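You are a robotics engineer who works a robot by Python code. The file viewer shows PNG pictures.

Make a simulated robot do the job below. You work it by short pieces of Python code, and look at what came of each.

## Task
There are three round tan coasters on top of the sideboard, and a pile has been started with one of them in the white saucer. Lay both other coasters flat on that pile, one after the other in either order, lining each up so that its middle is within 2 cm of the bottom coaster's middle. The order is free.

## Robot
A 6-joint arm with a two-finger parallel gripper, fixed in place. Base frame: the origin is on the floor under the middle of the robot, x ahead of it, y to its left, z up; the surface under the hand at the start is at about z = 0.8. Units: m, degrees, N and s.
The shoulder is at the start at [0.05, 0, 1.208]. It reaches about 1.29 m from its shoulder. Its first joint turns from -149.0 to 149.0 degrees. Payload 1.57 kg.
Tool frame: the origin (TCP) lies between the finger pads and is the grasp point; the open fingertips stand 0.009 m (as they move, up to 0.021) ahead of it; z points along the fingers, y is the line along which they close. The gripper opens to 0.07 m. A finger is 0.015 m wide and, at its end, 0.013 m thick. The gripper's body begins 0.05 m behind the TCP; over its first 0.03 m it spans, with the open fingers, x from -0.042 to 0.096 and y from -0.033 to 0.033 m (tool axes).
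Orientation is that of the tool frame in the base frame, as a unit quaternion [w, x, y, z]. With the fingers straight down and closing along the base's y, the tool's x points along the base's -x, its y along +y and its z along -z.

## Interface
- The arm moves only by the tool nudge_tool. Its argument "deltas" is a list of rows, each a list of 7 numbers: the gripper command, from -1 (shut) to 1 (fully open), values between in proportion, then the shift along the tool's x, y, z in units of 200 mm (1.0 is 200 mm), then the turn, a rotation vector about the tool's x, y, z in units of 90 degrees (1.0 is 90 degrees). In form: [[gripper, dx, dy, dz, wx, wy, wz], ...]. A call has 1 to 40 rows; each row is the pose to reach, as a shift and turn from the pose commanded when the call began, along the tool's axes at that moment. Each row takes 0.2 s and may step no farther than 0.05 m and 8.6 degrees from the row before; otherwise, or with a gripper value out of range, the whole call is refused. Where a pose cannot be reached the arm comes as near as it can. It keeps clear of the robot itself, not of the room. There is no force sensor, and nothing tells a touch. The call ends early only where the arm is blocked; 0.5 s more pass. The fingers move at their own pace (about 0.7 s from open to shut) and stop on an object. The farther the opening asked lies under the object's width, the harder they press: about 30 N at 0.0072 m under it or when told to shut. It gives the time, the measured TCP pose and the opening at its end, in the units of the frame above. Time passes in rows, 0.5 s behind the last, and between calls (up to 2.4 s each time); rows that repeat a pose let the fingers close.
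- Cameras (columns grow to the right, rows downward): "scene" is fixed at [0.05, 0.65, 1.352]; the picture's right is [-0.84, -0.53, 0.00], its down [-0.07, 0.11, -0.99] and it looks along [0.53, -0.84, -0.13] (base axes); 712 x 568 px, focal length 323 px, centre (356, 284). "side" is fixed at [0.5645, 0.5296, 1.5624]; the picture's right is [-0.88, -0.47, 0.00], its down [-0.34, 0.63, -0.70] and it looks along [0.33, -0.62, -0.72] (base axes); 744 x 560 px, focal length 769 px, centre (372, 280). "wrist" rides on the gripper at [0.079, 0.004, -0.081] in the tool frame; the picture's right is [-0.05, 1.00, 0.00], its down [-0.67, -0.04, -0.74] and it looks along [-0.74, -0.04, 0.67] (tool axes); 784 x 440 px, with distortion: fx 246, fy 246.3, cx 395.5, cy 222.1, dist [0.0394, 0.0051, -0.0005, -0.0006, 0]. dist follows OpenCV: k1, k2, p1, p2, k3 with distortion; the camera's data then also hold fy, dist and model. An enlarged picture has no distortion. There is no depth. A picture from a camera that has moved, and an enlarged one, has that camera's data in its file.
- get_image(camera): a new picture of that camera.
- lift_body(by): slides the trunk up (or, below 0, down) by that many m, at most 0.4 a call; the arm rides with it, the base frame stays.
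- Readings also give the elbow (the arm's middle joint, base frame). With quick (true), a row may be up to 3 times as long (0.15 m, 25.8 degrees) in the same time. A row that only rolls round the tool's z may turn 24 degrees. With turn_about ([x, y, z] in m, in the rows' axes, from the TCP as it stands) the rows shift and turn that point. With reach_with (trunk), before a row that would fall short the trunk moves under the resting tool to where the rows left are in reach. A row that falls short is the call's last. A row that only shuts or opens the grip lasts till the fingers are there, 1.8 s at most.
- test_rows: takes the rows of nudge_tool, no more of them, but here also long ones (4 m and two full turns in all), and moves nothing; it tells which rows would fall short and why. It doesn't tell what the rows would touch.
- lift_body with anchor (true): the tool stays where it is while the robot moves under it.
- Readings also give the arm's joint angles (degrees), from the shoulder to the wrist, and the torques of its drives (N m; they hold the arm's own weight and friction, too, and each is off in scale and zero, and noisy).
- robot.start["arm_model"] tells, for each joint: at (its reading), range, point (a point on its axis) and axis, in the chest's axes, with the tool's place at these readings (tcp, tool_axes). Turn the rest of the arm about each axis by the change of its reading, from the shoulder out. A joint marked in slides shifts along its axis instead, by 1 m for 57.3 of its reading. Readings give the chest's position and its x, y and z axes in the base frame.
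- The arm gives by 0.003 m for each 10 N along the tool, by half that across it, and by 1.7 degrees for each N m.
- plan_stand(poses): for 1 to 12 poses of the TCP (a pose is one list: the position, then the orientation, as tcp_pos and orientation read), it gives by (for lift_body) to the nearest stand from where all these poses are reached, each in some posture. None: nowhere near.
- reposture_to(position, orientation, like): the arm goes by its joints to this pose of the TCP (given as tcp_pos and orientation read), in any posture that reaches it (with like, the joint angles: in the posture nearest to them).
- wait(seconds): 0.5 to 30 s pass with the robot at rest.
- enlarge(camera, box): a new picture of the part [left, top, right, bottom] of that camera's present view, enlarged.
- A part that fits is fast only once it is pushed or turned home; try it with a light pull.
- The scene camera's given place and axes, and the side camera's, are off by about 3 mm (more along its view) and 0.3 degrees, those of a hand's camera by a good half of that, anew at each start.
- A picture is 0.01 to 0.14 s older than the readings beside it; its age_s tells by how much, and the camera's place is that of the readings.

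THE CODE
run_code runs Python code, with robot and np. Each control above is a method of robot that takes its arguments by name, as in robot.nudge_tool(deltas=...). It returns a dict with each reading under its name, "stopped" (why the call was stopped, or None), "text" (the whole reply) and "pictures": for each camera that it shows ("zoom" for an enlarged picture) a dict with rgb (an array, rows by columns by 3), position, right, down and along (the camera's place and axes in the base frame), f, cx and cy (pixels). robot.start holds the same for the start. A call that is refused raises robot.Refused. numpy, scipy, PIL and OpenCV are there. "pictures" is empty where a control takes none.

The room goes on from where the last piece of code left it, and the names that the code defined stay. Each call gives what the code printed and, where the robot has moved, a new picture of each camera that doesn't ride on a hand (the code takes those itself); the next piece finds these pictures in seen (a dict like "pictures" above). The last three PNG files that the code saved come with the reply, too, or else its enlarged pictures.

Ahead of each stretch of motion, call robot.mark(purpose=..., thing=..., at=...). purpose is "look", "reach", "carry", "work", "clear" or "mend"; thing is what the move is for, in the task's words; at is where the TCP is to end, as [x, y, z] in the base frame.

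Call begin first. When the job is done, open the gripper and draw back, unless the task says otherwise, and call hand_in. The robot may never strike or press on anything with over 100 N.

Request:
begin()

```text
The code runs in /workdir/runs/start0.
t: 0.0
tcp_pos: [0.6538, -0.1646, 1.0205]
orientation: [0.0, 0.0, 1.0, 0.0]
gripper_width: 0.0696
joint angles: [15.2, 0.0, 4.5, 3.9, 0.0, -90.0, -15.2]
joint torques: [0.05, -0.14, 0.19, 0.23, 0.01, 0.0, -0.03]
elbow: [0.5562, -0.1368, 1.2078]
trunk travel left (down, up): [-0.703, 0.267]
chest position: [-0.0004, -0.0003, 1.2072]
chest axes: [[1.0, 0.0, 0.0001], [0.0, 1.0, 0.0], [-0.0001, 0.0, 1.0]]
at 0 s; pictures: scene, side
```

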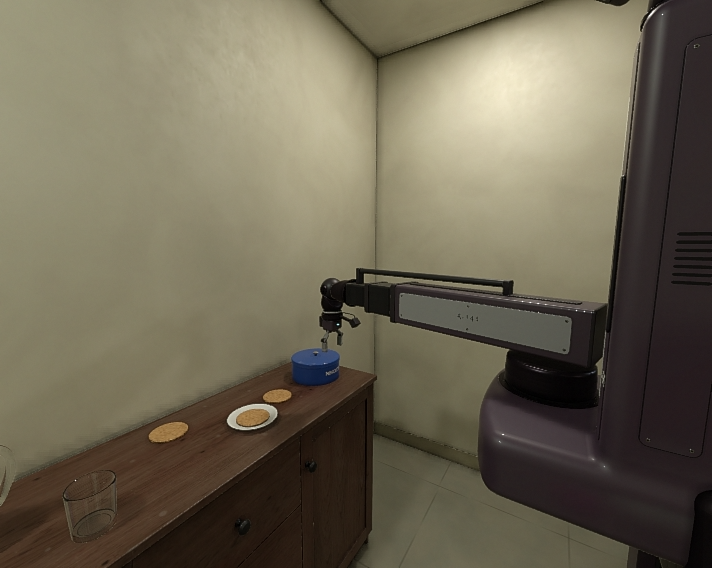

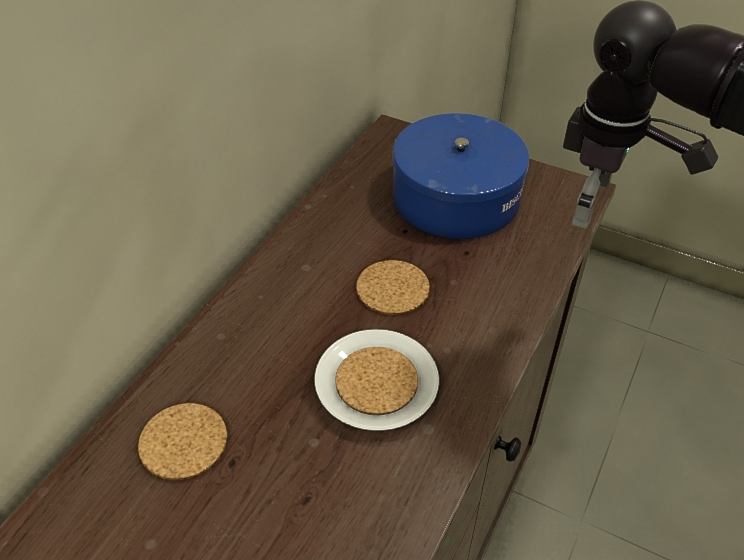

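```python
import json
print({k:(v if k not in('pictures',) else None) for k,v in robot.start.items()})
for k,p in robot.start['pictures'].items():
    print(k,{a:b for a,b in p.items() if a!='rgb'})
from PIL import Image
z1=robot.enlarge(camera='side',box=[300,240,460,440])
z2=robot.enlarge(camera='side',box=[120,380,250,500])
z3=robot.enlarge(camera='scene',box=[130,370,310,460])
print(z1['text'])
for z in (z1,z2,z3):
    p=z['pictures']['zoom'];print({a:b for a,b in p.items() if a!='rgb'},p['rgb'].shape)
```

```text
{'stopped': None, 'text': 't: 0.0\ntcp_pos: [0.6538, -0.1646, 1.0205]\norientation: [0.0, 0.0, 1.0, 0.0]\ngripper_width: 0.0696\njoint angles: [15.2, 0.0, 4.5, 3.9, 0.0, -90.0, -15.2]\njoint torques: [0.05, -0.14, 0.19, 0.23, 0.01, 0.0, -0.03]\nelbow: [0.5562, -0.1368, 1.2078]\ntrunk travel left (down, up): [-0.703, 0.267]\nchest position: [-0.0004, -0.0003, 1.2072]\nchest axes: [[1.0, 0.0, 0.0001], [0.0, 1.0, 0.0], [-0.0001, 0.0, 1.0]]', 't': 0.0, 'tcp_pos': [0.6538, -0.1646, 1.0205], 'orientation': [0.0, 0.0, 1.0, 0.0], 'gripper_width': 0.0696, 'joint angles': [15.2, 0.0, 4.5, 3.9, 0.0, -90.0, -15.2], 'joint torques': [0.05, -0.14, 0.19, 0.23, 0.01, 0.0, -0.03], 'elbow': [0.5562, -0.1368, 1.2078], 'trunk travel left (down, up)': [-0.703, 0.267], 'chest position': [-0.0004, -0.0003, 1.2072], 'chest axes': [[1.0, 0.0, 0.0001], [0.0, 1.0, 0.0], [-0.0001, 0.0, 1.0]], 'pictures': None, 'arm_model': {'at': [15.2, 0.01, 4.49, 3.91, 0.0, -90.0, -15.2], 'range': [[-147.0, 147.0], [0.0, 0.0], [0.0, 18.0], [0.0, 18.0], [-164.0, 164.0], [-115.0, 115.0], [-172.0, 172.0]], 'point': [[0.0501, 0.0, -0.1098], [0.0501, 0.0, 0.0002], [0.4731, -0.1149, 0.0001], [0.5582, -0.1381, 0.0001], [0.5582, -0.1381, 0.0001], [0.6547, -0.1643, 0.0001], [0.6547, -0.1643, -0.0649]], 'axis':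 [[-0.0001, 0.0, -1.0], [0.0, 0.0, 0.0], [0.965, -0.2622, -0.0001], [0.965, -0.2622, -0.0001], [0.965, -0.2622, -0.0001], [-0.2622, -0.965, 0.0001], [-0.0001, 0.0, -1.0]], 'slides': [False, False, True, True, False, False, False], 'tcp': [0.6547, -0.1643, -0.186], 'tool_axes': [[-1.0, 0.0, 0.0001], [0.0, 1.0, 0.0], [-0.0001, 0.0, -1.0]]}}
scene {'position': array([0.05 , 0.65 , 1.352]), 'right': array([-0.845 , -0.5348,  0.    ]), 'down': array([-0.0679,  0.1073, -0.9919]), 'along': array([ 0.5305, -0.8381, -0.127 ]), 'f': 322.7, 'cx': 356.0, 'cy': 284.0, 'age_s': 0.122}
wrist {'position': array([ 0.5738, -0.1578,  1.1022]), 'right': array([ 5.280e-02,  9.986e-01, -2.000e-04]), 'down': array([ 0.6654, -0.035 ,  0.7456]), 'along': array([ 0.7446, -0.0396, -0.6663]), 'f': 246.0, 'cx': 395.5, 'cy': 222.1, 'fy': 246.3, 'dist': array([ 0.0394,  0.0051, -0.0005, -0.0006,  0.    ]), 'model': 'radial', 'age_s': 0.119}
side {'position': array([0.5645, 0.5296, 1.5624]), 'right': array([-0.8826, -0.4701,  0.    ]), 'down': array([-0.3367,  0.6321, -0.6979]), 'along': array([ 0.3281, -0.616 , -0.7162]), 'f': 769.3, 'cx': 372.0, 'cy': 280.0, 'age_s': 0.127}
2.80 times; it has an f, cx and cy of its own
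{'position': array([0.5645, 0.5296, 1.5624]), 'right': array([-0.8826, -0.4701,  0.    ]), 'down': array([-0.3367,  0.6321, -0.6979]), 'along': array([ 0.3281, -0.616 , -0.7162]), 'f': 2154.0, 'cx': 349.6, 'cy': 112.0, 'age_s': 0.127} (560, 744, 3)
{'position': array([0.5645, 0.5296, 1.5624]), 'right': array([-0.8826, -0.4701,  0.    ]), 'down': array([-0.3367,  0.6321, -0.6979]), 'along': array([ 0.3281, -0.616 , -0.7162]), 'f': 3590.0, 'cx': 1244.7, 'cy': -466.7, 'age_s': 0.127} (560, 744, 3)
{'position': array([0.05 , 0.65 , 1.352]), 'right': array([-0.845 , -0.5348,  0.    ]), 'down': array([-0.0679,  0.1073, -0.9919]), 'along': array([ 0.5305, -0.8381, -0.127 ]), 'f': 1276.4, 'cx': 894.0, 'cy': -234.2, 'age_s': 0.122} (568, 712, 3)
at 0 s; pictures: 002_zoom.png, 003_zoom.png, 004_zoom.png
```

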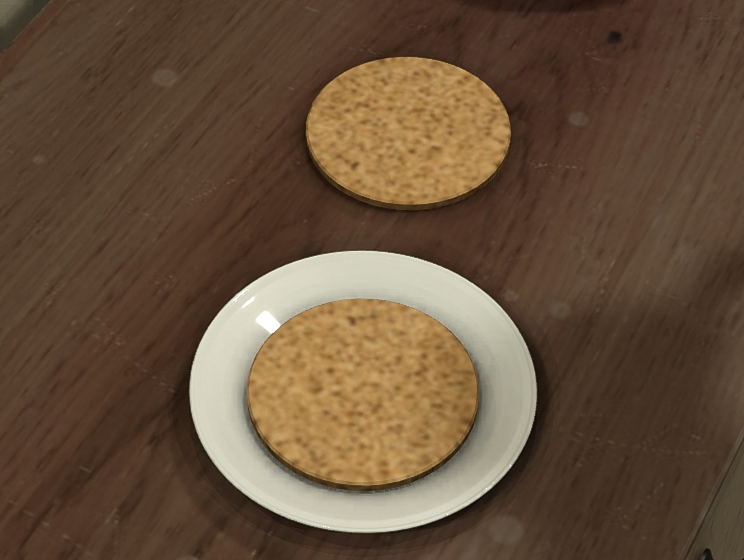

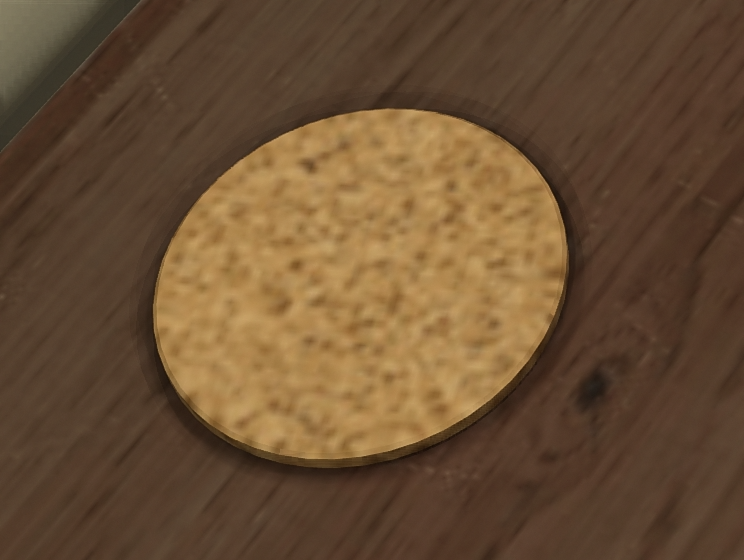

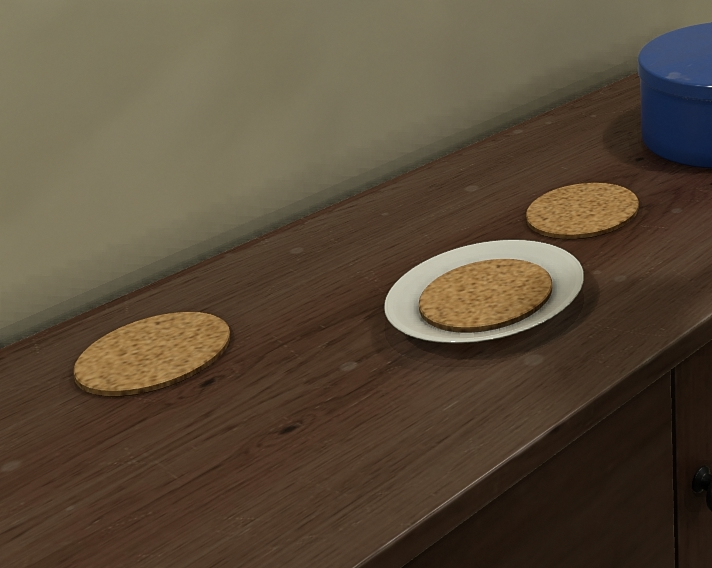

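```python
import cv2
from scipy.optimize import least_squares
from scipy import ndimage as ndi
def ray(p,u,v):
    u=np.asarray(u,float);v=np.asarray(v,float)
    x=(u-p['cx'])/p['f']; y=(v-p['cy'])/p.get('fy',p['f'])
    if 'dist' in p:
        K=np.array([[p['f'],0,p['cx']],[0,p['fy'],p['cy']],[0,0,1]])
        q=cv2.undistortPoints(np.stack([u,v],-1).reshape(-1,1,2),K,np.array(p['dist'])).reshape(u.shape+(2,))
        x,y=q[...,0],q[...,1]
    d=x[...,None]*p['right']+y[...,None]*p['down']+p['along']
    return d/np.linalg.norm(d,axis=-1,keepdims=True)
def onz(p,u,v,z):
    d=ray(p,u,v); t=(z-p['position'][2])/d[...,2]
    return p['position']+d*t[...,None]
def proj(p,X):
    X=np.asarray(X,float)-p['position']
    x=X@p['right'];y=X@p['down'];z=X@p['along']
    x=x/z;y=y/z
    if 'dist' in p:
        k1,k2,p1,p2,k3=p['dist'];r2=x*x+y*y
        s=1+k1*r2+k2*r2**2
        x,y=x*s+2*p1*x*y+p2*(r2+2*x*x),y*s+p1*(r2+2*y*y)+2*p2*x*y
    return np.stack([x*p['f']+p['cx'],y*p.get('fy',p['f'])+p['cy']],-1)
def tri(ps,uvs):
    A=np.zeros((3,3));b=np.zeros(3)
    for p,uv in zip(ps,uvs):
        d=ray(p,*uv);M=np.eye(3)-np.outer(d,d);A+=M;b+=M@p['position']
    X=np.linalg.solve(A,b)
    return X,[np.round(proj(p,X)-uv,1) for p,uv in zip(ps,uvs)]
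def zoom(cam,c,h):
    W,H={'side':(744,560),'scene':(712,568),'wrist':(784,440)}[cam]
    w=h*W/H
    return robot.enlarge(camera=cam,box=[int(c[0]-w/2),int(c[1]-h/2),int(c[0]+w/2),int(c[1]+h/2)])['pictures']['zoom']
S=robot.start['pictures']['side'];C=robot.start['pictures']['scene']
cs={'A':((393,286),(277,396)),'P':((377,380),(253,417)),'B':((183,440),(169,432))}
Z={}
def tanmask(rgb,thr=100):
    r,g,b=[rgb[...,i].astype(float) for i in range(3)]
    m=(r>thr)&(r-b>50)&(g-b>30)
    m=ndi.binary_fill_holes(ndi.binary_closing(m,iterations=2))
    m=ndi.binary_opening(m,iterations=2)
    return m
def contour(p,X,thr=120):
    m=tanmask(p['rgb'],thr);l,n=ndi.label(m)
    u,v=proj(p,X).astype(int)
    m=(l==l[v,u]).astype(np.uint8)
    c=max(cv2.findContours(m,cv2.RETR_EXTERNAL,cv2.CHAIN_APPROX_NONE)[0],key=len)[:,0].astype(float)
    return c+0.5
def fitc(P):
    A=np.c_[2*P[:,:2],np.ones(len(P))];s=np.linalg.lstsq(A,(P[:,:2]**2).sum(1),rcond=None)[0]
    r=np.sqrt(s[2]+s[0]**2+s[1]**2)
    return s[:2],r,np.std(np.linalg.norm(P[:,:2]-s[:2],axis=1))
for k,(a,b) in cs.items():
    X,e=tri([S,C],[a,b]);print(k,X,e)
    zs=zoom('side',a,100);zc=zoom('scene',b,90);Z[k]=(zs,zc)
    for p in (zs,zc):
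        c=contour(p,X)
        for z in (0.795,0.8,0.805,0.81,0.815):
            print('  ',z,[np.round(t,4) for t in fitc(onz(p,c[:,0],c[:,1],z))])
Image.fromarray(Z['A'][0]['rgb']).save('a.png');Image.fromarray(Z['P'][1]['rgb']).save('b.png');Image.fromarray(robot.start['pictures']['wrist']['rgb']).save('c.png')
```

```text
A [ 0.88153901 -0.12888223  0.80267016] [array([ 0.7, -0.7]), array([-0.3,  0.3])]
   0.795 [array([ 0.8851, -0.1341]), np.float64(0.0503), np.float64(0.0002)]
   0.8 [array([ 0.8831, -0.1297]), np.float64(0.0499), np.float64(0.0002)]
   0.805 [array([ 0.881 , -0.1254]), np.float64(0.0496), np.float64(0.0002)]
   0.81 [array([ 0.8789, -0.1211]), np.float64(0.0493), np.float64(0.0002)]
   0.815 [array([ 0.8768, -0.1168]), np.float64(0.049), np.float64(0.0002)]
   0.795 [array([ 0.8945, -0.1443]), np.float64(0.0501), np.float64(0.0004)]
   0.8 [array([ 0.8869, -0.1371]), np.float64(0.0497), np.float64(0.0004)]
   0.805 [array([ 0.8793, -0.13  ]), np.float64(0.0492), np.float64(0.0004)]
   0.81 [array([ 0.8717, -0.1229]), np.float64(0.0488), np.float64(0.0004)]
   0.815 [array([ 0.8642, -0.1157]), np.float64(0.0483), np.float64(0.0004)]
P [0.821515   0.03030538 0.81627054] [array([ 1.5, -1.5]), array([-0.8,  0.6])]
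   0.795 [array([0.8308, 0.0176]), np.float64(0.0509), np.float64(0.0005)]
   0.8 [array([0.8291, 0.0209]), np.float64(0.0506), np.float64(0.0005)]
   0.805 [array([0.8273, 0.0243]), np.float64(0.0503), np.float64(0.0005)]
   0.81 [array([0.8256, 0.0276]), np.float64(0.0499), np.float64(0.0005)]
   0.815 [array([0.8239, 0.0309]), np.float64(0.0496), np.float64(0.0005)]
   0.795 [array([0.8542, 0.0018]), np.float64(0.051), np.float64(0.0007)]
   0.8 [array([0.847 , 0.0076]), np.float64(0.0506), np.float64(0.0007)]
   0.805 [array([0.8398, 0.0134]), np.float64(0.0501), np.float64(0.0007)]
   0.81 [array([0.8326, 0.0192]), np.float64(0.0497), np.float64(0.0007)]
   0.815 [array([0.8253, 0.025 ]), np.float64(0.0492), np.float64(0.0007)]
B [0.98250892 0.20144973 0.80324046] [array([ 2. , -1.7]), array([-1.1,  0.6])]
   0.795 [array([0.9884, 0.2003]), np.float64(0.0504), np.float64(0.0002)]
   0.8 [array([0.9856, 0.2024]), np.float64(0.0501), np.float64(0.0002)]
   0.805 [array([0.9829, 0.2046]), np.float64(0.0497), np.float64(0.0002)]
   0.81 [array([0.9801, 0.2067]), np.float64(0.0494), np.float64(0.0002)]
   0.815 [array([0.9773, 0.2089]), np.float64(0.0491), np.float64(0.0002)]
   0.795 [array([0.9998, 0.1904]), np.float64(0.0505), np.float64(0.0004)]
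   0.8 [array([0.9913, 0.1946]), np.float64(0.05), np.float64(0.0004)]
   0.805 [array([0.9828, 0.1987]), np.float64(0.0496), np.float64(0.0004)]
   0.81 [array([0.9742, 0.2028]), np.float64(0.0491), np.float64(0.0004)]
   0.815 [array([0.9657, 0.2069]), np.float64(0.0487), np.float64(0.0004)]
at 0 s; pictures: a.png, b.png, c.png
```

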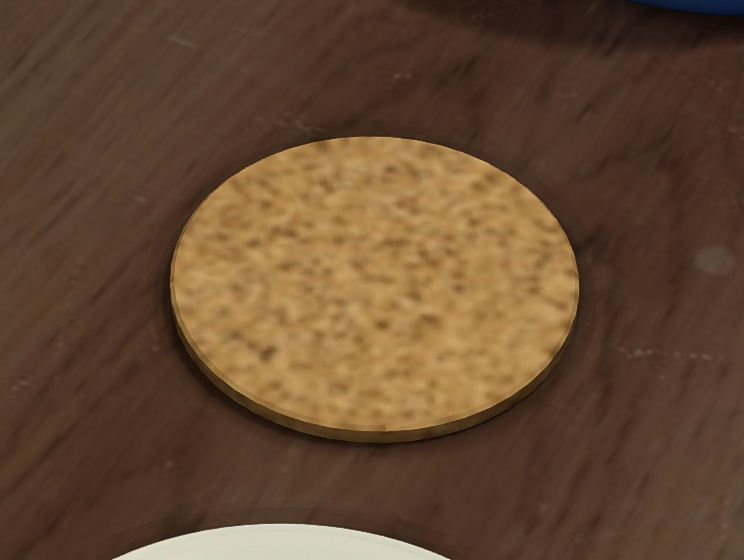

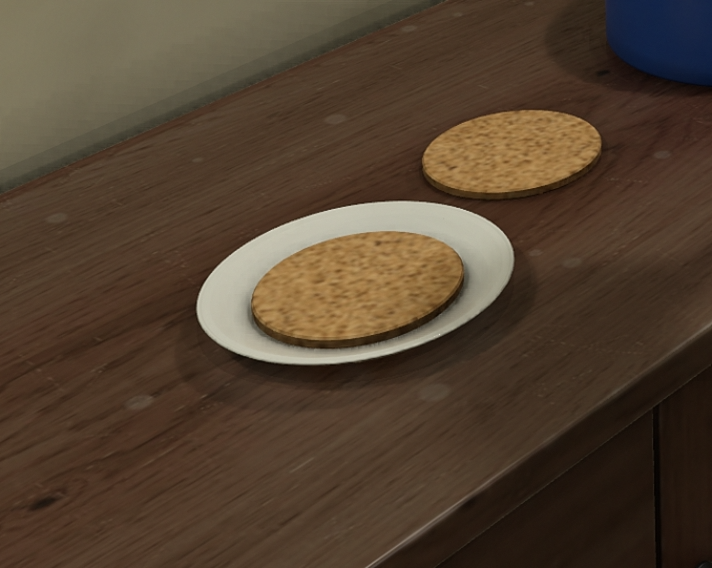

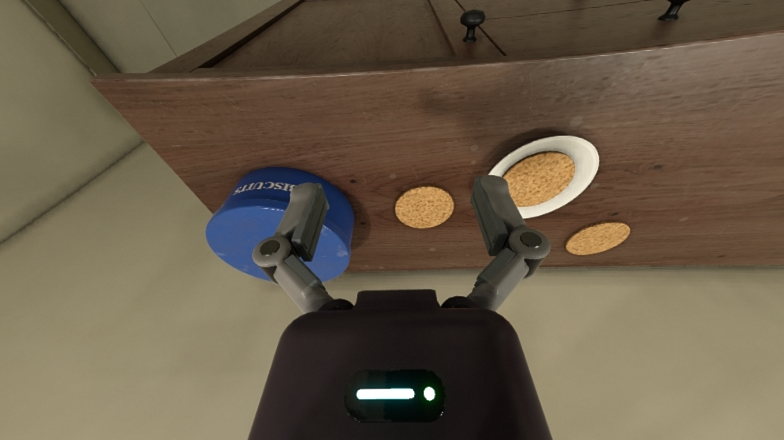

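```python
W=robot.get_image(camera='wrist')['pictures']['wrist']
w1=robot.enlarge(camera='wrist',box=[360,110,660,280])['pictures']['zoom']
print({a:b for a,b in w1.items() if a!='rgb'})
for k,X in {'A':[0.881,-0.127,0.805],'P':[0.823,0.03,0.816],'B':[0.983,0.203,0.805]}.items():
    c=contour(w1,X)
    print(k)
    for z in (0.8,0.805,0.81,0.815,0.82):
        print('  ',z,[np.round(t,4) for t in fitc(onz(w1,c[:,0],c[:,1],z))])
s1=robot.enlarge(camera='side',box=[520,0,744,240])['pictures']['zoom']
s2=robot.enlarge(camera='scene',box=[290,270,400,400])['pictures']['zoom']
Image.fromarray(w1['rgb']).save('a.png');Image.fromarray(s1['rgb']).save('b.png');Image.fromarray(s2['rgb']).save('c.png')
```

```text
{'position': array([ 0.5738, -0.1578,  1.1022]), 'right': array([ 5.280e-02,  9.986e-01, -2.000e-04]), 'down': array([ 0.6654, -0.035 ,  0.7456]), 'along': array([ 0.7446, -0.0396, -0.6663]), 'f': 647.1, 'cx': 105.9, 'cy': 291.6, 'age_s': 0.119}
A
   0.8 [array([ 0.8803, -0.1241]), np.float64(0.0501), np.float64(0.0004)]
   0.805 [array([ 0.8752, -0.1246]), np.float64(0.0493), np.float64(0.0004)]
   0.81 [array([ 0.8701, -0.1252]), np.float64(0.0485), np.float64(0.0004)]
   0.815 [array([ 0.865 , -0.1258]), np.float64(0.0476), np.float64(0.0003)]
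   0.82 [array([ 0.86  , -0.1263]), np.float64(0.0468), np.float64(0.0003)]
P
   0.8 [array([0.8304, 0.048 ]), np.float64(0.05), np.float64(0.0033)]
   0.805 [array([0.8261, 0.0446]), np.float64(0.0492), np.float64(0.0032)]
   0.81 [array([0.8219, 0.0412]), np.float64(0.0483), np.float64(0.0032)]
   0.815 [array([0.8176, 0.0378]), np.float64(0.0475), np.float64(0.0031)]
   0.82 [array([0.8134, 0.0344]), np.float64(0.0467), np.float64(0.0031)]
B
   0.8 [array([0.9839, 0.2131]), np.float64(0.0503), np.float64(0.0005)]
   0.805 [array([0.9771, 0.2069]), np.float64(0.0495), np.float64(0.0005)]
   0.81 [array([0.9703, 0.2008]), np.float64(0.0486), np.float64(0.0005)]
   0.815 [array([0.9635, 0.1947]), np.float64(0.0478), np.float64(0.0005)]
   0.82 [array([0.9567, 0.1885]), np.float64(0.047), np.float64(0.0005)]
at 0 s; pictures: a.png, b.png, c.png
```

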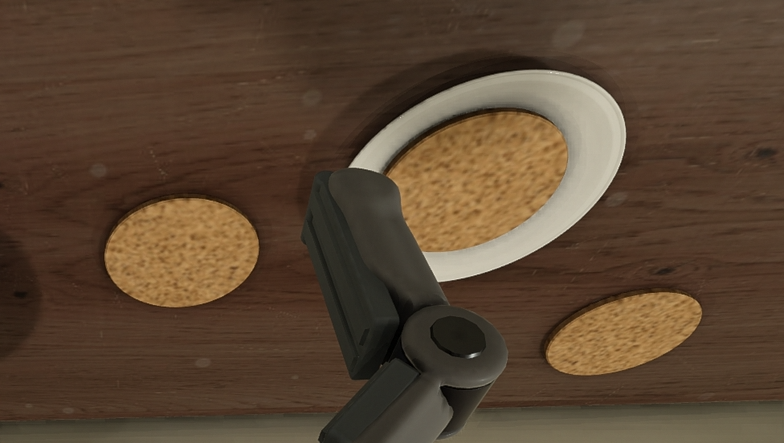

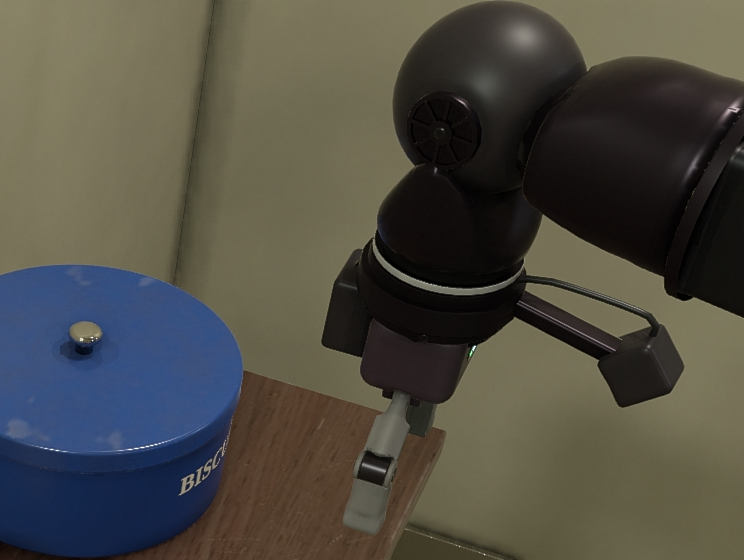

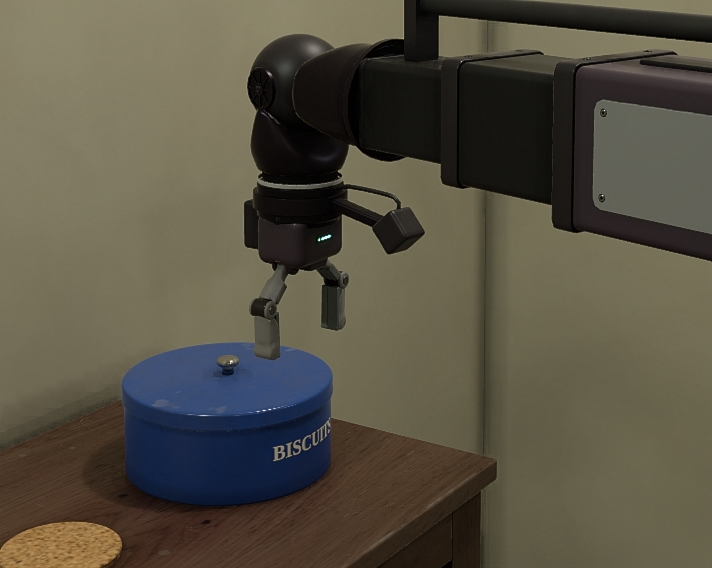

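```python
e1=robot.enlarge(camera='side',box=[480,150,680,300])['pictures']['zoom']
e2=robot.enlarge(camera='side',box=[340,330,640,556])['pictures']['zoom']
e3=robot.enlarge(camera='wrist',box=[300,0,784,200])['pictures']['zoom']
Image.fromarray(e1['rgb']).save('a.png');Image.fromarray(e2['rgb']).save('b.png');Image.fromarray(e3['rgb']).save('c.png')
for rows in ([[1,0,0,0.1,0,0,0]],[[1,0,0,0.25,0,0,0]],[[1,0,0,1.0,0,0,0]],[[1,-1.3,0.2,1.0,0,0,0]],[[1,0,0,0.1*i,0,0,0] for i in range(1,11)]):
    print(robot.test_rows(deltas=rows)['text']);print()
print(robot.plan_stand(poses=[[0.93,-0.126,0.815,0,0,1,0],[0.74,-0.126,0.815,0,0,1,0]])['text'])
```

```text
would fall short: row 1 (row 1: the arm can't take that pose from this posture; short by 0.02 m and 0.0 degrees; no clear posture reaches the last pose from here; with reach_with the robot looks for a place from which the rows are in reach)

would fall short: row 1 (row 1: the arm can't take that pose from this posture; short by 0.049 m and 0.0 degrees; the last pose is in reach with the trunk moved by -0.05 m; with reach_with the robot looks for a place from which the rows are in reach)

would fall short: row 1 (row 1: the arm can't take that pose from this posture; short by 0.199 m and 0.0 degrees; the last pose is in reach with the trunk moved by -0.2 m; with reach_with the robot looks for a place from which the rows are in reach)

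would fall short: row 1 (row 1: the arm can't take that pose from this posture; short by 0.329 m and 0.0 degrees; the last pose is in reach with the trunk moved by -0.2 m; with reach_with the robot looks for a place from which the rows are in reach)

would fall short: row 1, 2, 3, 4, 5, 6, 7, 8, 9, 10 (row 1: the arm can't take that pose from this posture; short by 0.02 m and 0.0 degrees; the last pose is in reach with the trunk moved by -0.2 m; with reach_with the robot looks for a place from which the rows are in reach)

by: None
at 0 s; pictures: scene, side, a.png, b.png, c.png
```

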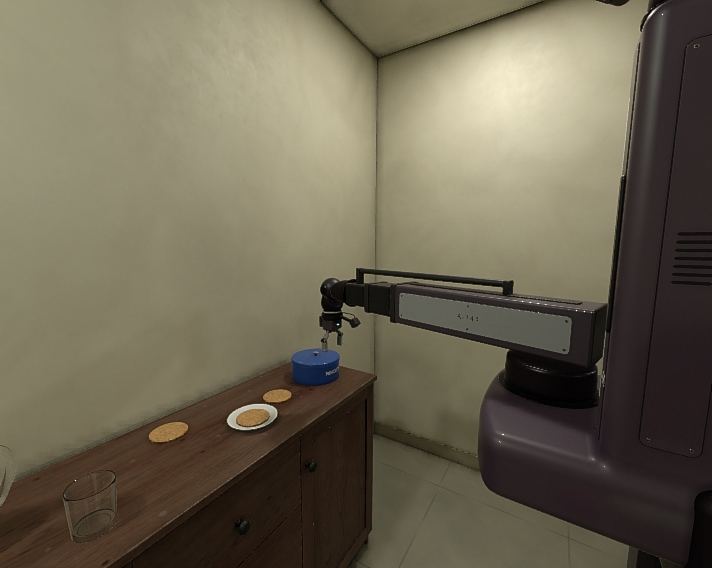

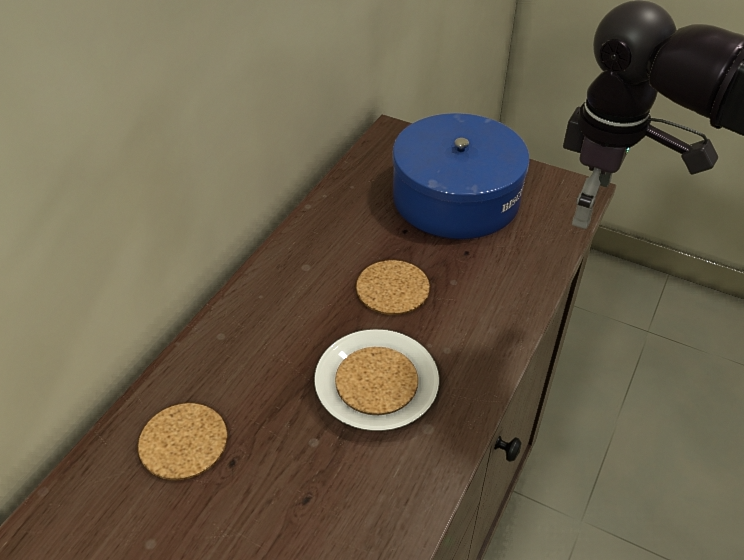

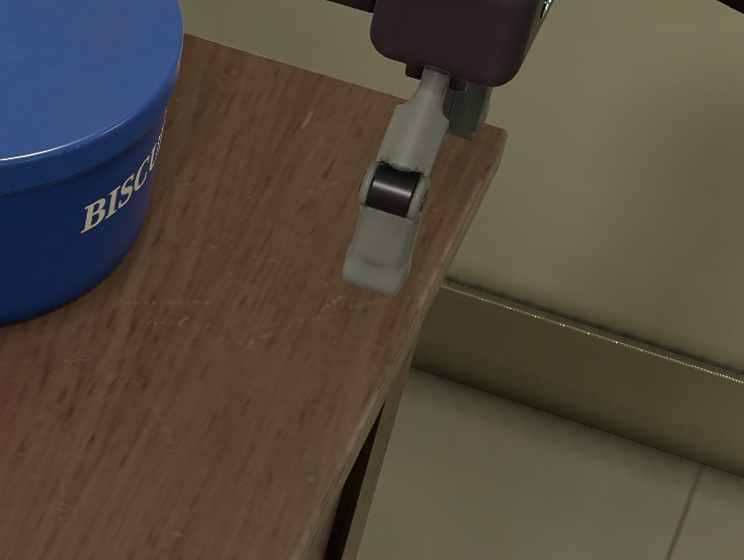

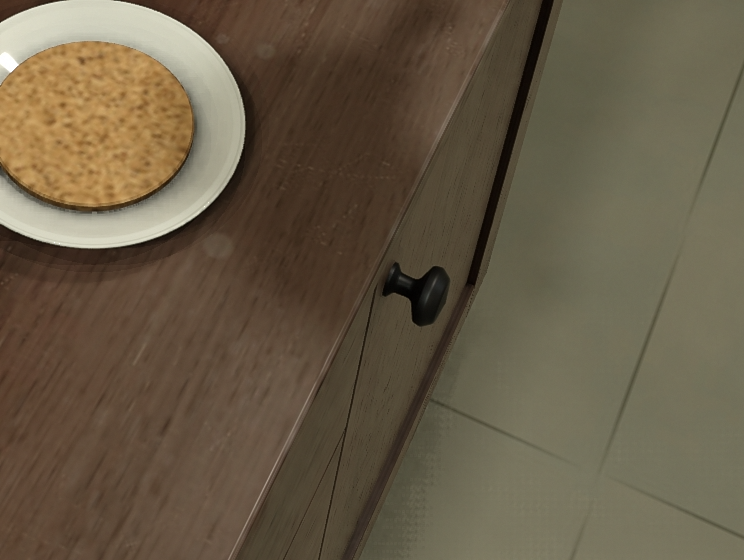

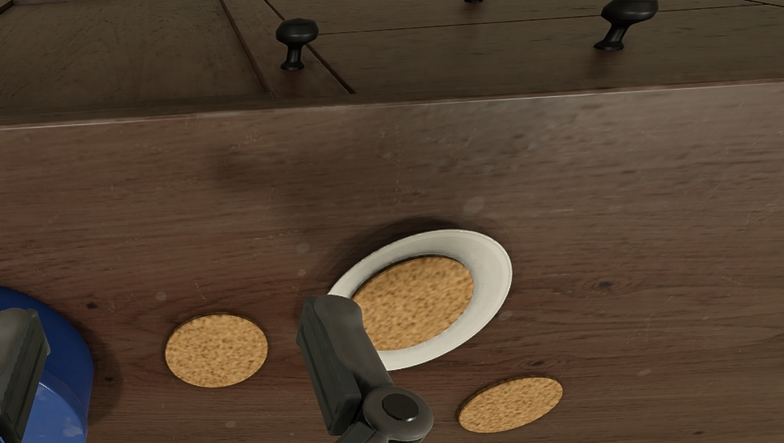

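```python
np.set_printoptions(precision=4,suppress=True)
for z in (0.797,0.8):
    print('z',z)
    print('side',onz(e1,[503,445,385,330],[132,262,395,505],z)[:,:2].tolist())
    print('side',onz(e2,[505,440,380,310,232],[5,135,257,398,555],z)[:,:2].tolist())
    print('wrist',onz(e3,[5,200,400,600,780],[127,114,103,91,82],z)[:,:2].tolist())
    print('scene',onz(z3['pictures']['zoom'],[360,450,560,705],[565,500,421,318],z)[:,:2].tolist())
print('corner',tri([e1,s2],[(503,130),(496,461)]))
print('knob',tri([e2,e3],[(432,295),(297,29)]))
print('tin knob',tri([s1,s2],[(86,332),(228,360)]))
print('glass',onz(C,[93,93],[524,540],0.8), onz(C,[0,10],[500,470],0.8))
# spots on the table for height
p1=z1['pictures']['zoom']
print(tri([p1,w1,Z['P'][1]],[(578,119),(98,171),(662,155)]))
print(tri([p1,w1,Z['P'][1]],[(165,77),(203,363),(335,119)]))
print(tri([p1,w1,Z['P'][1]],[(506,528),(568,33),(434,392)]))
print(tri([p1,w1,Z['P'][1]],[(615,37),(20,295),(603,72)]))
print(tri([p1,w1],[(578,119),(98,171)]))
print(tri([p1,w1],[(165,77),(203,363)]))
print(tri([p1,w1],[(506,528),(568,33)]))
print(tri([p1,w1],[(615,37),(20,295)]))
# saucer rim
def wcont(p,X):
    r,g,b=[p['rgb'][...,i].astype(float) for i in range(3)]
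    m=ndi.binary_fill_holes(ndi.binary_opening((g>125)&(b>100),iterations=1)|tanmask(p['rgb']));l,n=ndi.label(m)
    u,v=proj(p,X).astype(int);m=(l==l[v,u]).astype(np.uint8)
    return max(cv2.findContours(m,cv2.RETR_EXTERNAL,cv2.CHAIN_APPROX_NONE)[0],key=len)[:,0].astype(float)+.5
for p in (p1,Z['P'][1]):
    c=wcont(p,[0.823,0.03,0.816])
    for z in (0.81,0.815,0.82,0.825,0.83):
        print('  ',z,[np.round(t,4) for t in fitc(onz(p,c[:,0],c[:,1],z))])
```

```text
z 0.797
side [[0.6744589473338575, -0.49363735040614165], [0.6721904567674251, -0.400408908174808], [0.6703088930738151, -0.31371950234426293], [0.6706402382446486, -0.2469757628924838]]
side [[0.6731499945934515, -0.15034999041870967], [0.6735060452676075, -0.054630774443542696], [0.6733899799028301, 0.025291481855053366], [0.6735262128788648, 0.10799389690199696], [0.6736815919769432, 0.1896780111034394]]
wrist [[0.6677503687706183, -0.2667477832905279], [0.6668974965459349, -0.14124179475922727], [0.6673488454312155, -0.01721872557724366], [0.6672393314280679, 0.10234531579269696], [0.6681120537494161, 0.20726460797317614]]
scene [[0.6743236053674433, 0.24404315565186696], [0.6748785188994898, 0.18029609253505385], [0.6753161674456198, 0.08896536814087497], [0.6749865004292999, -0.06105693774726151]]
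z 0.8
side [[0.67402796112795, -0.4896267519592922], [0.6717683619538606, -0.3967637203977967], [0.6698941730852844, -0.31041409535833053], [0.670224219542357, -0.24393195927518907]]
side [[0.6727241388529492, -0.14768491337238598], [0.6730787939796499, -0.052340870702582865], [0.6729631835352988, 0.027268128777492406], [0.6730988825435674, 0.1096463901203063], [0.6732536526302868, 0.19101034186734023]]
wrist [[0.6668268723541313, -0.265676867989507], [0.6659823835392579, -0.141404555623324], [0.6664292958365443, -0.018600586072880204], [0.6663208583144238, 0.09978818621413177], [0.6671850021070561, 0.20367616163005842]]
scene [[0.6709488831762679, 0.24623751697266766], [0.6715007971757088, 0.18283503257540495], [0.671936080054022, 0.09199798777254597], [0.671608195021574, -0.0572133867324115]]
corner (array([ 0.6752, -0.5032,  0.7921]), [array([ 1.8, -1.9]), array([-0.8,  0.9])])
knob (array([ 0.6553, -0.0557,  0.6589]), [array([5.9, 3.7]), array([-1. ,  5.8])])
tin knob (array([ 0.8843, -0.3529,  0.8988]), [array([ 1.7, -1.9]), array([-1.3,  1.2])])
glass [[0.796  0.4442 0.8   ]
 [0.7539 0.4585 0.8   ]] [[1.0391 0.527  0.8   ]
 [1.154  0.4898 0.8   ]]
(array([ 0.8096, -0.1758,  0.7994]), [array([5.5, 1.2]), array([-1.5,  3.9]), array([-3.3,  2.7])])
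(array([ 1.0036, -0.1039,  0.8007]), [array([5.5, 1.6]), array([-1.6,  2.6]), array([-4.7,  2.3])])
(array([0.7387, 0.0568, 0.8017]), [array([8.9, 2.2]), array([-3. ,  7.9]), array([-3.1,  3.5])])
(array([ 0.8335, -0.1985,  0.847 ]), [array([-50.2, -30.8]), array([ 38.3, -31.8]), array([ 49.4, -17.1])])
(array([ 0.8113, -0.1758,  0.7968]), [array([2. , 3.7]), array([-1.2,  3.4])])
(array([ 1.0059, -0.1032,  0.7988]), [array([1.1, 3.8]), array([-1.1,  2.3])])
(array([0.7394, 0.0579, 0.7999]), [array([5.9, 5.8]), array([-3.4,  7.4])])
(array([ 0.8157, -0.2047,  0.86  ]), [array([ -9.1, -46.6]), array([ 21.7, -37.2])])
   0.81 [array([0.8265, 0.0252]), np.float64(0.0754), np.float64(0.0003)]
   0.815 [array([0.8248, 0.0286]), np.float64(0.0749), np.float64(0.0003)]
   0.82 [array([0.823 , 0.0319]), np.float64(0.0744), np.float64(0.0003)]
   0.825 [array([0.8213, 0.0353]), np.float64(0.0739), np.float64(0.0003)]
   0.83 [array([0.8196, 0.0386]), np.float64(0.0734), np.float64(0.0003)]
   0.81 [array([0.8366, 0.0152]), np.float64(0.0756), np.float64(0.0004)]
   0.815 [array([0.8293, 0.0211]), np.float64(0.0749), np.float64(0.0004)]
   0.82 [array([0.8221, 0.0269]), np.float64(0.0742), np.float64(0.0004)]
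   0.825 [array([0.8148, 0.0328]), np.float64(0.0735), np.float64(0.0004)]
   0.83 [array([0.8075, 0.0386]), np.float64(0.0728), np.float64(0.0004)]
at 0 s; pictures: none, as the robot has not moved
```

```python
from scipy.spatial.transform import Rotation as Rot
print('back edge',onz(S,[382,300,200,100,2],[115,206,313,420,524],0.799))
print('wall corner',tri([S,C],[(507,80),(375,340)]))
print('tin',fitc(onz(S,[393,461,529,461],[152,115,155,197],0.885)))
L=0.186
def Rq(q): return Rot.from_quat([q[1],q[2],q[3],q[0]]).as_matrix()
def qR(R):
    q=Rot.from_matrix(R).as_quat();return [float(q[3]),float(q[0]),float(q[1]),float(q[2])]
def Rside(yaw,pitch,sgn):
    # fingers along yaw, pitched down; closing axis in the vertical plane; sgn=+1: tool +y up
    a,b=np.radians([yaw,pitch])
    z=np.array([np.cos(a)*np.cos(b),np.sin(a)*np.cos(b),-np.sin(b)])
    x=sgn*np.array([-np.sin(a),np.cos(a),0]);return np.c_[x,np.cross(z,x),z]
def Rdown(yaw=0,pitch=90):
    a,b=np.radians([yaw,pitch])
    z=np.array([np.cos(a)*np.cos(b),np.sin(a)*np.cos(b),-np.sin(b)])
    y=np.array([-np.sin(a),np.cos(a),0]);return np.c_[np.cross(y,z),y,z]
def ik(p,R):
    w=p-L*R[:,2];d=w[:2]-[0.0501,0];r=np.linalg.norm(d);az=np.arctan2(d[1],d[0])
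    Rl=Rot.from_euler('z',-az).as_matrix()@R;z=Rl[:,2]
    j5=-np.arccos(z[0]);j4=np.arctan2(z[1],-z[2])
    R0=Rot.from_rotvec([j4,0,0]).as_matrix()@Rdown(0,-np.degrees(j5))
    M=R0.T@Rl;j6=np.arctan2(M[1,0],M[0,0])
    return np.array([np.degrees(az),r,w[2],*np.degrees([j4,j5,j6])])
def fk(q):
    az,r,h,j4,j5,j6=q
    R=Rot.from_euler('z',az,degrees=True).as_matrix()@Rot.from_euler('x',j4,degrees=True).as_matrix()@Rdown(0,-j5)@Rot.from_euler('z',j6,degrees=True).as_matrix()
    a=np.radians(az);w=np.array([0.0501+r*np.cos(a),r*np.sin(a),h]);return w+L*R[:,2],R
cmd={'p':np.array(robot.start['tcp_pos']),'R':Rq(robot.start['orientation'])}
print(ik(cmd['p'],cmd['R']))
def gw(w): return float(np.clip(w/0.035-1,-1,1))
def mkrows(path):
    rows=[];pp,pR=cmd['p'],cmd['R'];ms=ma=0
    for p,R,g in path:
        d=cmd['R'].T@(p-cmd['p'])/0.2;w=Rot.from_matrix(cmd['R'].T@R).as_rotvec()/(np.pi/2)
        rows.append([float(g)]+[float(t) for t in d]+[float(t) for t in w])
        ms=max(ms,np.linalg.norm(p-pp));ma=max(ma,np.degrees(Rot.from_matrix(pR.T@R).magnitude()));pp,pR=p,R
    return rows,ms,ma
def check(path):
    rows,ms,ma=mkrows(path);print(len(rows),'rows, max step',round(ms,4),round(ma,2),'|',robot.test_rows(deltas=rows)['text'])
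last=robot.start
def show(r):
    global last;last=r
    R=Rq(r['orientation'])
    print('t',r['t'],'stopped',r['stopped'],'tcp',r['tcp_pos'],'cmd',cmd['p'],'rot err',np.degrees(Rot.from_matrix(R@cmd['R'].T).as_rotvec()).round(2),'w',r['gripper_width'],'chest',r['chest position'],'\n  q',r['joint angles'],'tq',r['joint torques'])
def go(path):
    rows,ms,ma=mkrows(path);r=robot.nudge_tool(deltas=rows)
    cmd['p'],cmd['R']=path[-1][0].copy(),path[-1][1].copy();show(r);return r
def lift(by):
    r=robot.lift_body(by=float(by));cmd['p']=cmd['p']+[0,0,by];show(r);return r
def ease(n):
    s=np.arange(1,n+1)/n;return 0.5-0.5*np.cos(np.pi*s)
pA=np.array([0.935,-0.126,cmd['p'][2]])
path=[(cmd['p']+(pA-cmd['p'])*s,Rdown(),1) for s in ease(10)]
check(path)
for c,yaw,sg in (([0.682,-0.126,0.803],36,1),([0.682,0.204,0.803],-32,-1)):
    R=Rside(yaw,0,sg)
    for back in (0.05,0.085):
        p=np.array(c)-back*R[:,2];print(ik(p,R),robot.plan_stand(poses=[list(map(float,p))+qR(R)])['text'])
```

```text
back edge [[ 1.0885 -0.4914  0.799 ]
 [ 1.0856 -0.2147  0.799 ]
 [ 1.0873  0.0346  0.799 ]
 [ 1.0886  0.2265  0.799 ]
 [ 1.0903  0.3754  0.799 ]]
wall corner (array([ 0.9217, -0.8224,  0.7842]), [array([ 28.5, -20.4]), array([-9.7,  7.1])])
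tin (array([ 0.8816, -0.3425]), np.float64(0.09954294955784908), np.float64(0.0002153780499469089))
[-15.2511   0.6257   1.2065   0.     -90.     -15.2511]
10 rows, max step 0.0439 0.0 | every row is in reach
[-30.9766   0.5143   0.803   90.     -66.9766   0.    ] by: None
[-34.658    0.5017   0.803   90.     -70.658    0.    ] by: None
[ 37.3124   0.5429   0.803  -90.     -69.3124  -0.    ] by: None
[ 40.8443   0.5315   0.803  -90.     -72.8443  -0.    ] by: None
at 0 s; pictures: scene, side
```

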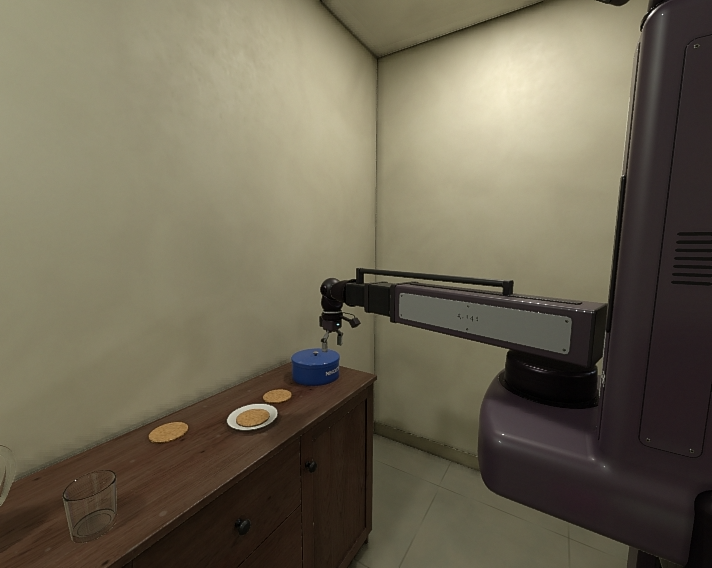

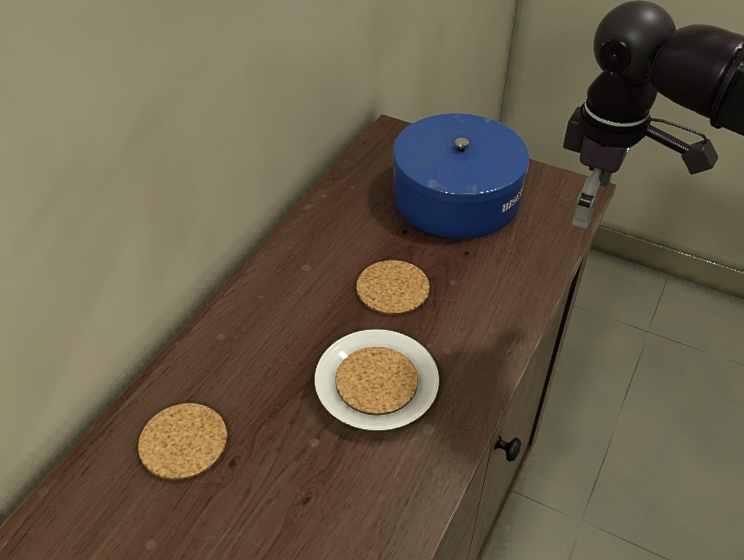

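```python
h=ik(cmd['p'],cmd['R'])[2]
for c,yaw,sg in (([0.682,-0.126,h],36,1),([0.682,0.204,h],-32,-1)):
    R=Rside(yaw,0,sg);q0=ik(cmd['p'],cmd['R']);q1=ik(np.array(c)-0.085*R[:,2],R)
    check([fk(q0+(q1-q0)*s)+(1,) for s in ease(24)])
def wz(box): return robot.enlarge(camera='wrist',box=box)['pictures']['zoom']
V0=[wz([300,100,560,246]),wz([230,150,570,340]),wz([440,150,570,223]),wz([260,160,390,233])]
robot.mark(purpose='reach',thing='coaster beside the biscuit tin',at=[0.935,-0.126,0.81])
r=go(path)
W1=robot.get_image(camera='wrist')['pictures']['wrist'];Image.fromarray(W1['rgb']).save('a.png')
Image.fromarray(V0[2]['rgb']).save('b.png');Image.fromarray(V0[3]['rgb']).save('c.png')
```

```text
24 rows, max step 0.0163 6.69 | every row is in reach
24 rows, max step 0.0328 7.04 | every row is in reach
t 2.4 stopped None tcp [0.936, -0.1253, 1.0204] cmd [ 0.935  -0.126   1.0205] rot err [0.   0.11 0.  ] w 0.0696 chest [-0.0002, -0.0003, 1.2072] 
  q [8.1, 0.0, 12.1, 11.6, 0.0, -90.1, -8.1] tq [0.04, -0.12, -0.53, -0.35, 0.05, 0.09, -0.02]
at 2 s; pictures: scene, side, a.png, b.png, c.png
```

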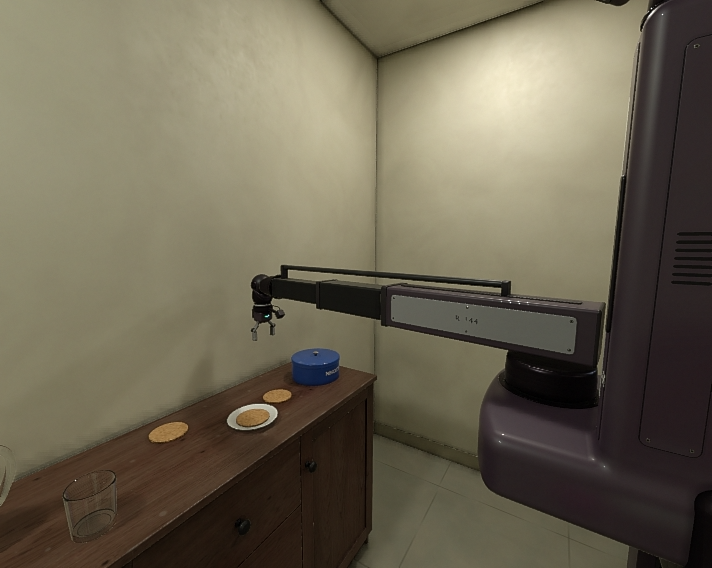

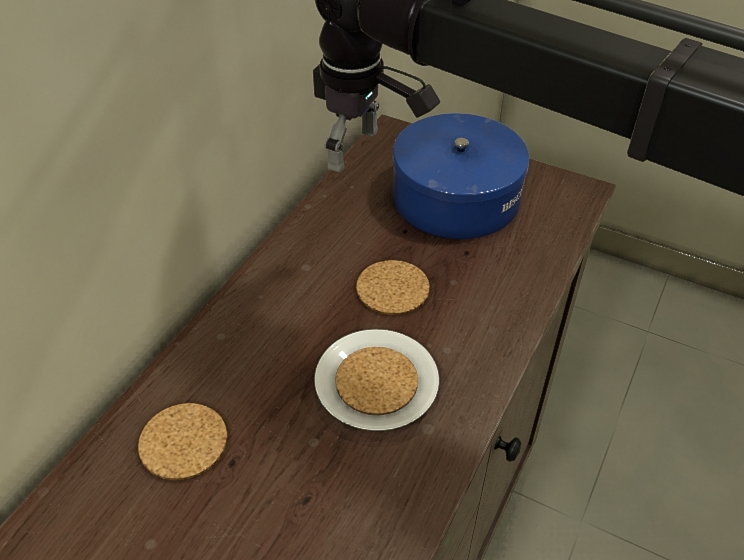

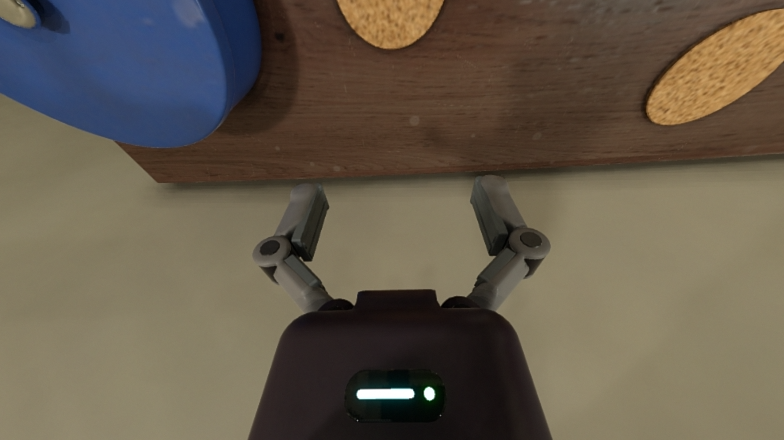

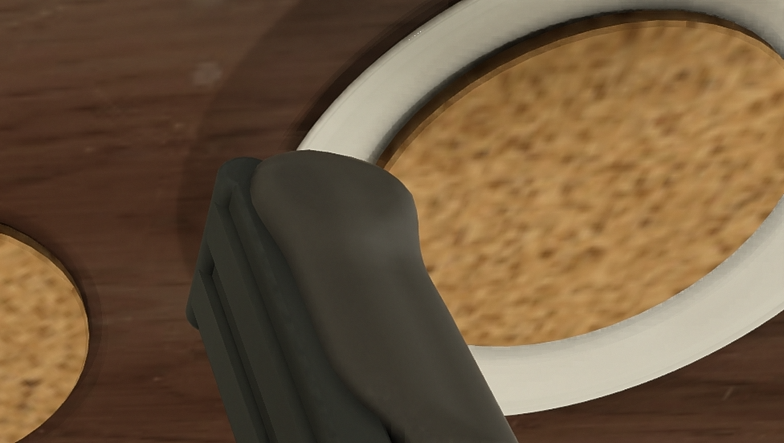

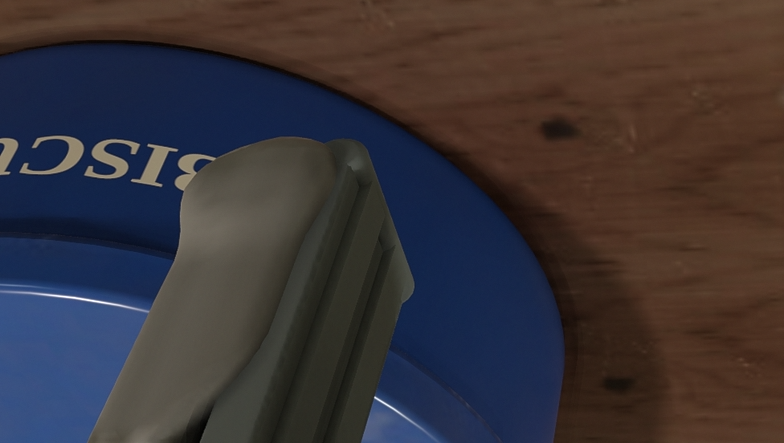

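```python
V1=[wz([260,0,560,168]),wz([230,60,570,250])]
F1=[zoom('side',(352,140),100),zoom('scene',(263,325),94)]
T1=dict(last)
r=lift(-0.18)
V2=[wz([200,0,600,225]),wz([230,150,570,340])]
F2=[zoom('side',(358,262),110),zoom('scene',(266,385),94)]
T2=dict(last)
W2=robot.get_image(camera='wrist')['pictures']['wrist'];Image.fromarray(W2['rgb']).save('a.png')
Image.fromarray(F2[0]['rgb']).save('b.png');Image.fromarray(F2[1]['rgb']).save('c.png')
```

```text
t 4.8 stopped None tcp [0.9351, -0.1256, 0.8399] cmd [ 0.935  -0.126   0.8405] rot err [0. 0. 0.] w 0.0696 chest [-0.0001, -0.0001, 1.0257] 
  q [8.1, 0.0, 12.1, 11.6, 0.0, -90.0, -8.1] tq [-0.11, -0.1, 0.2, 0.19, 0.01, -0.01, -0.02]
at 5 s; pictures: scene, side, a.png, b.png, c.png
```

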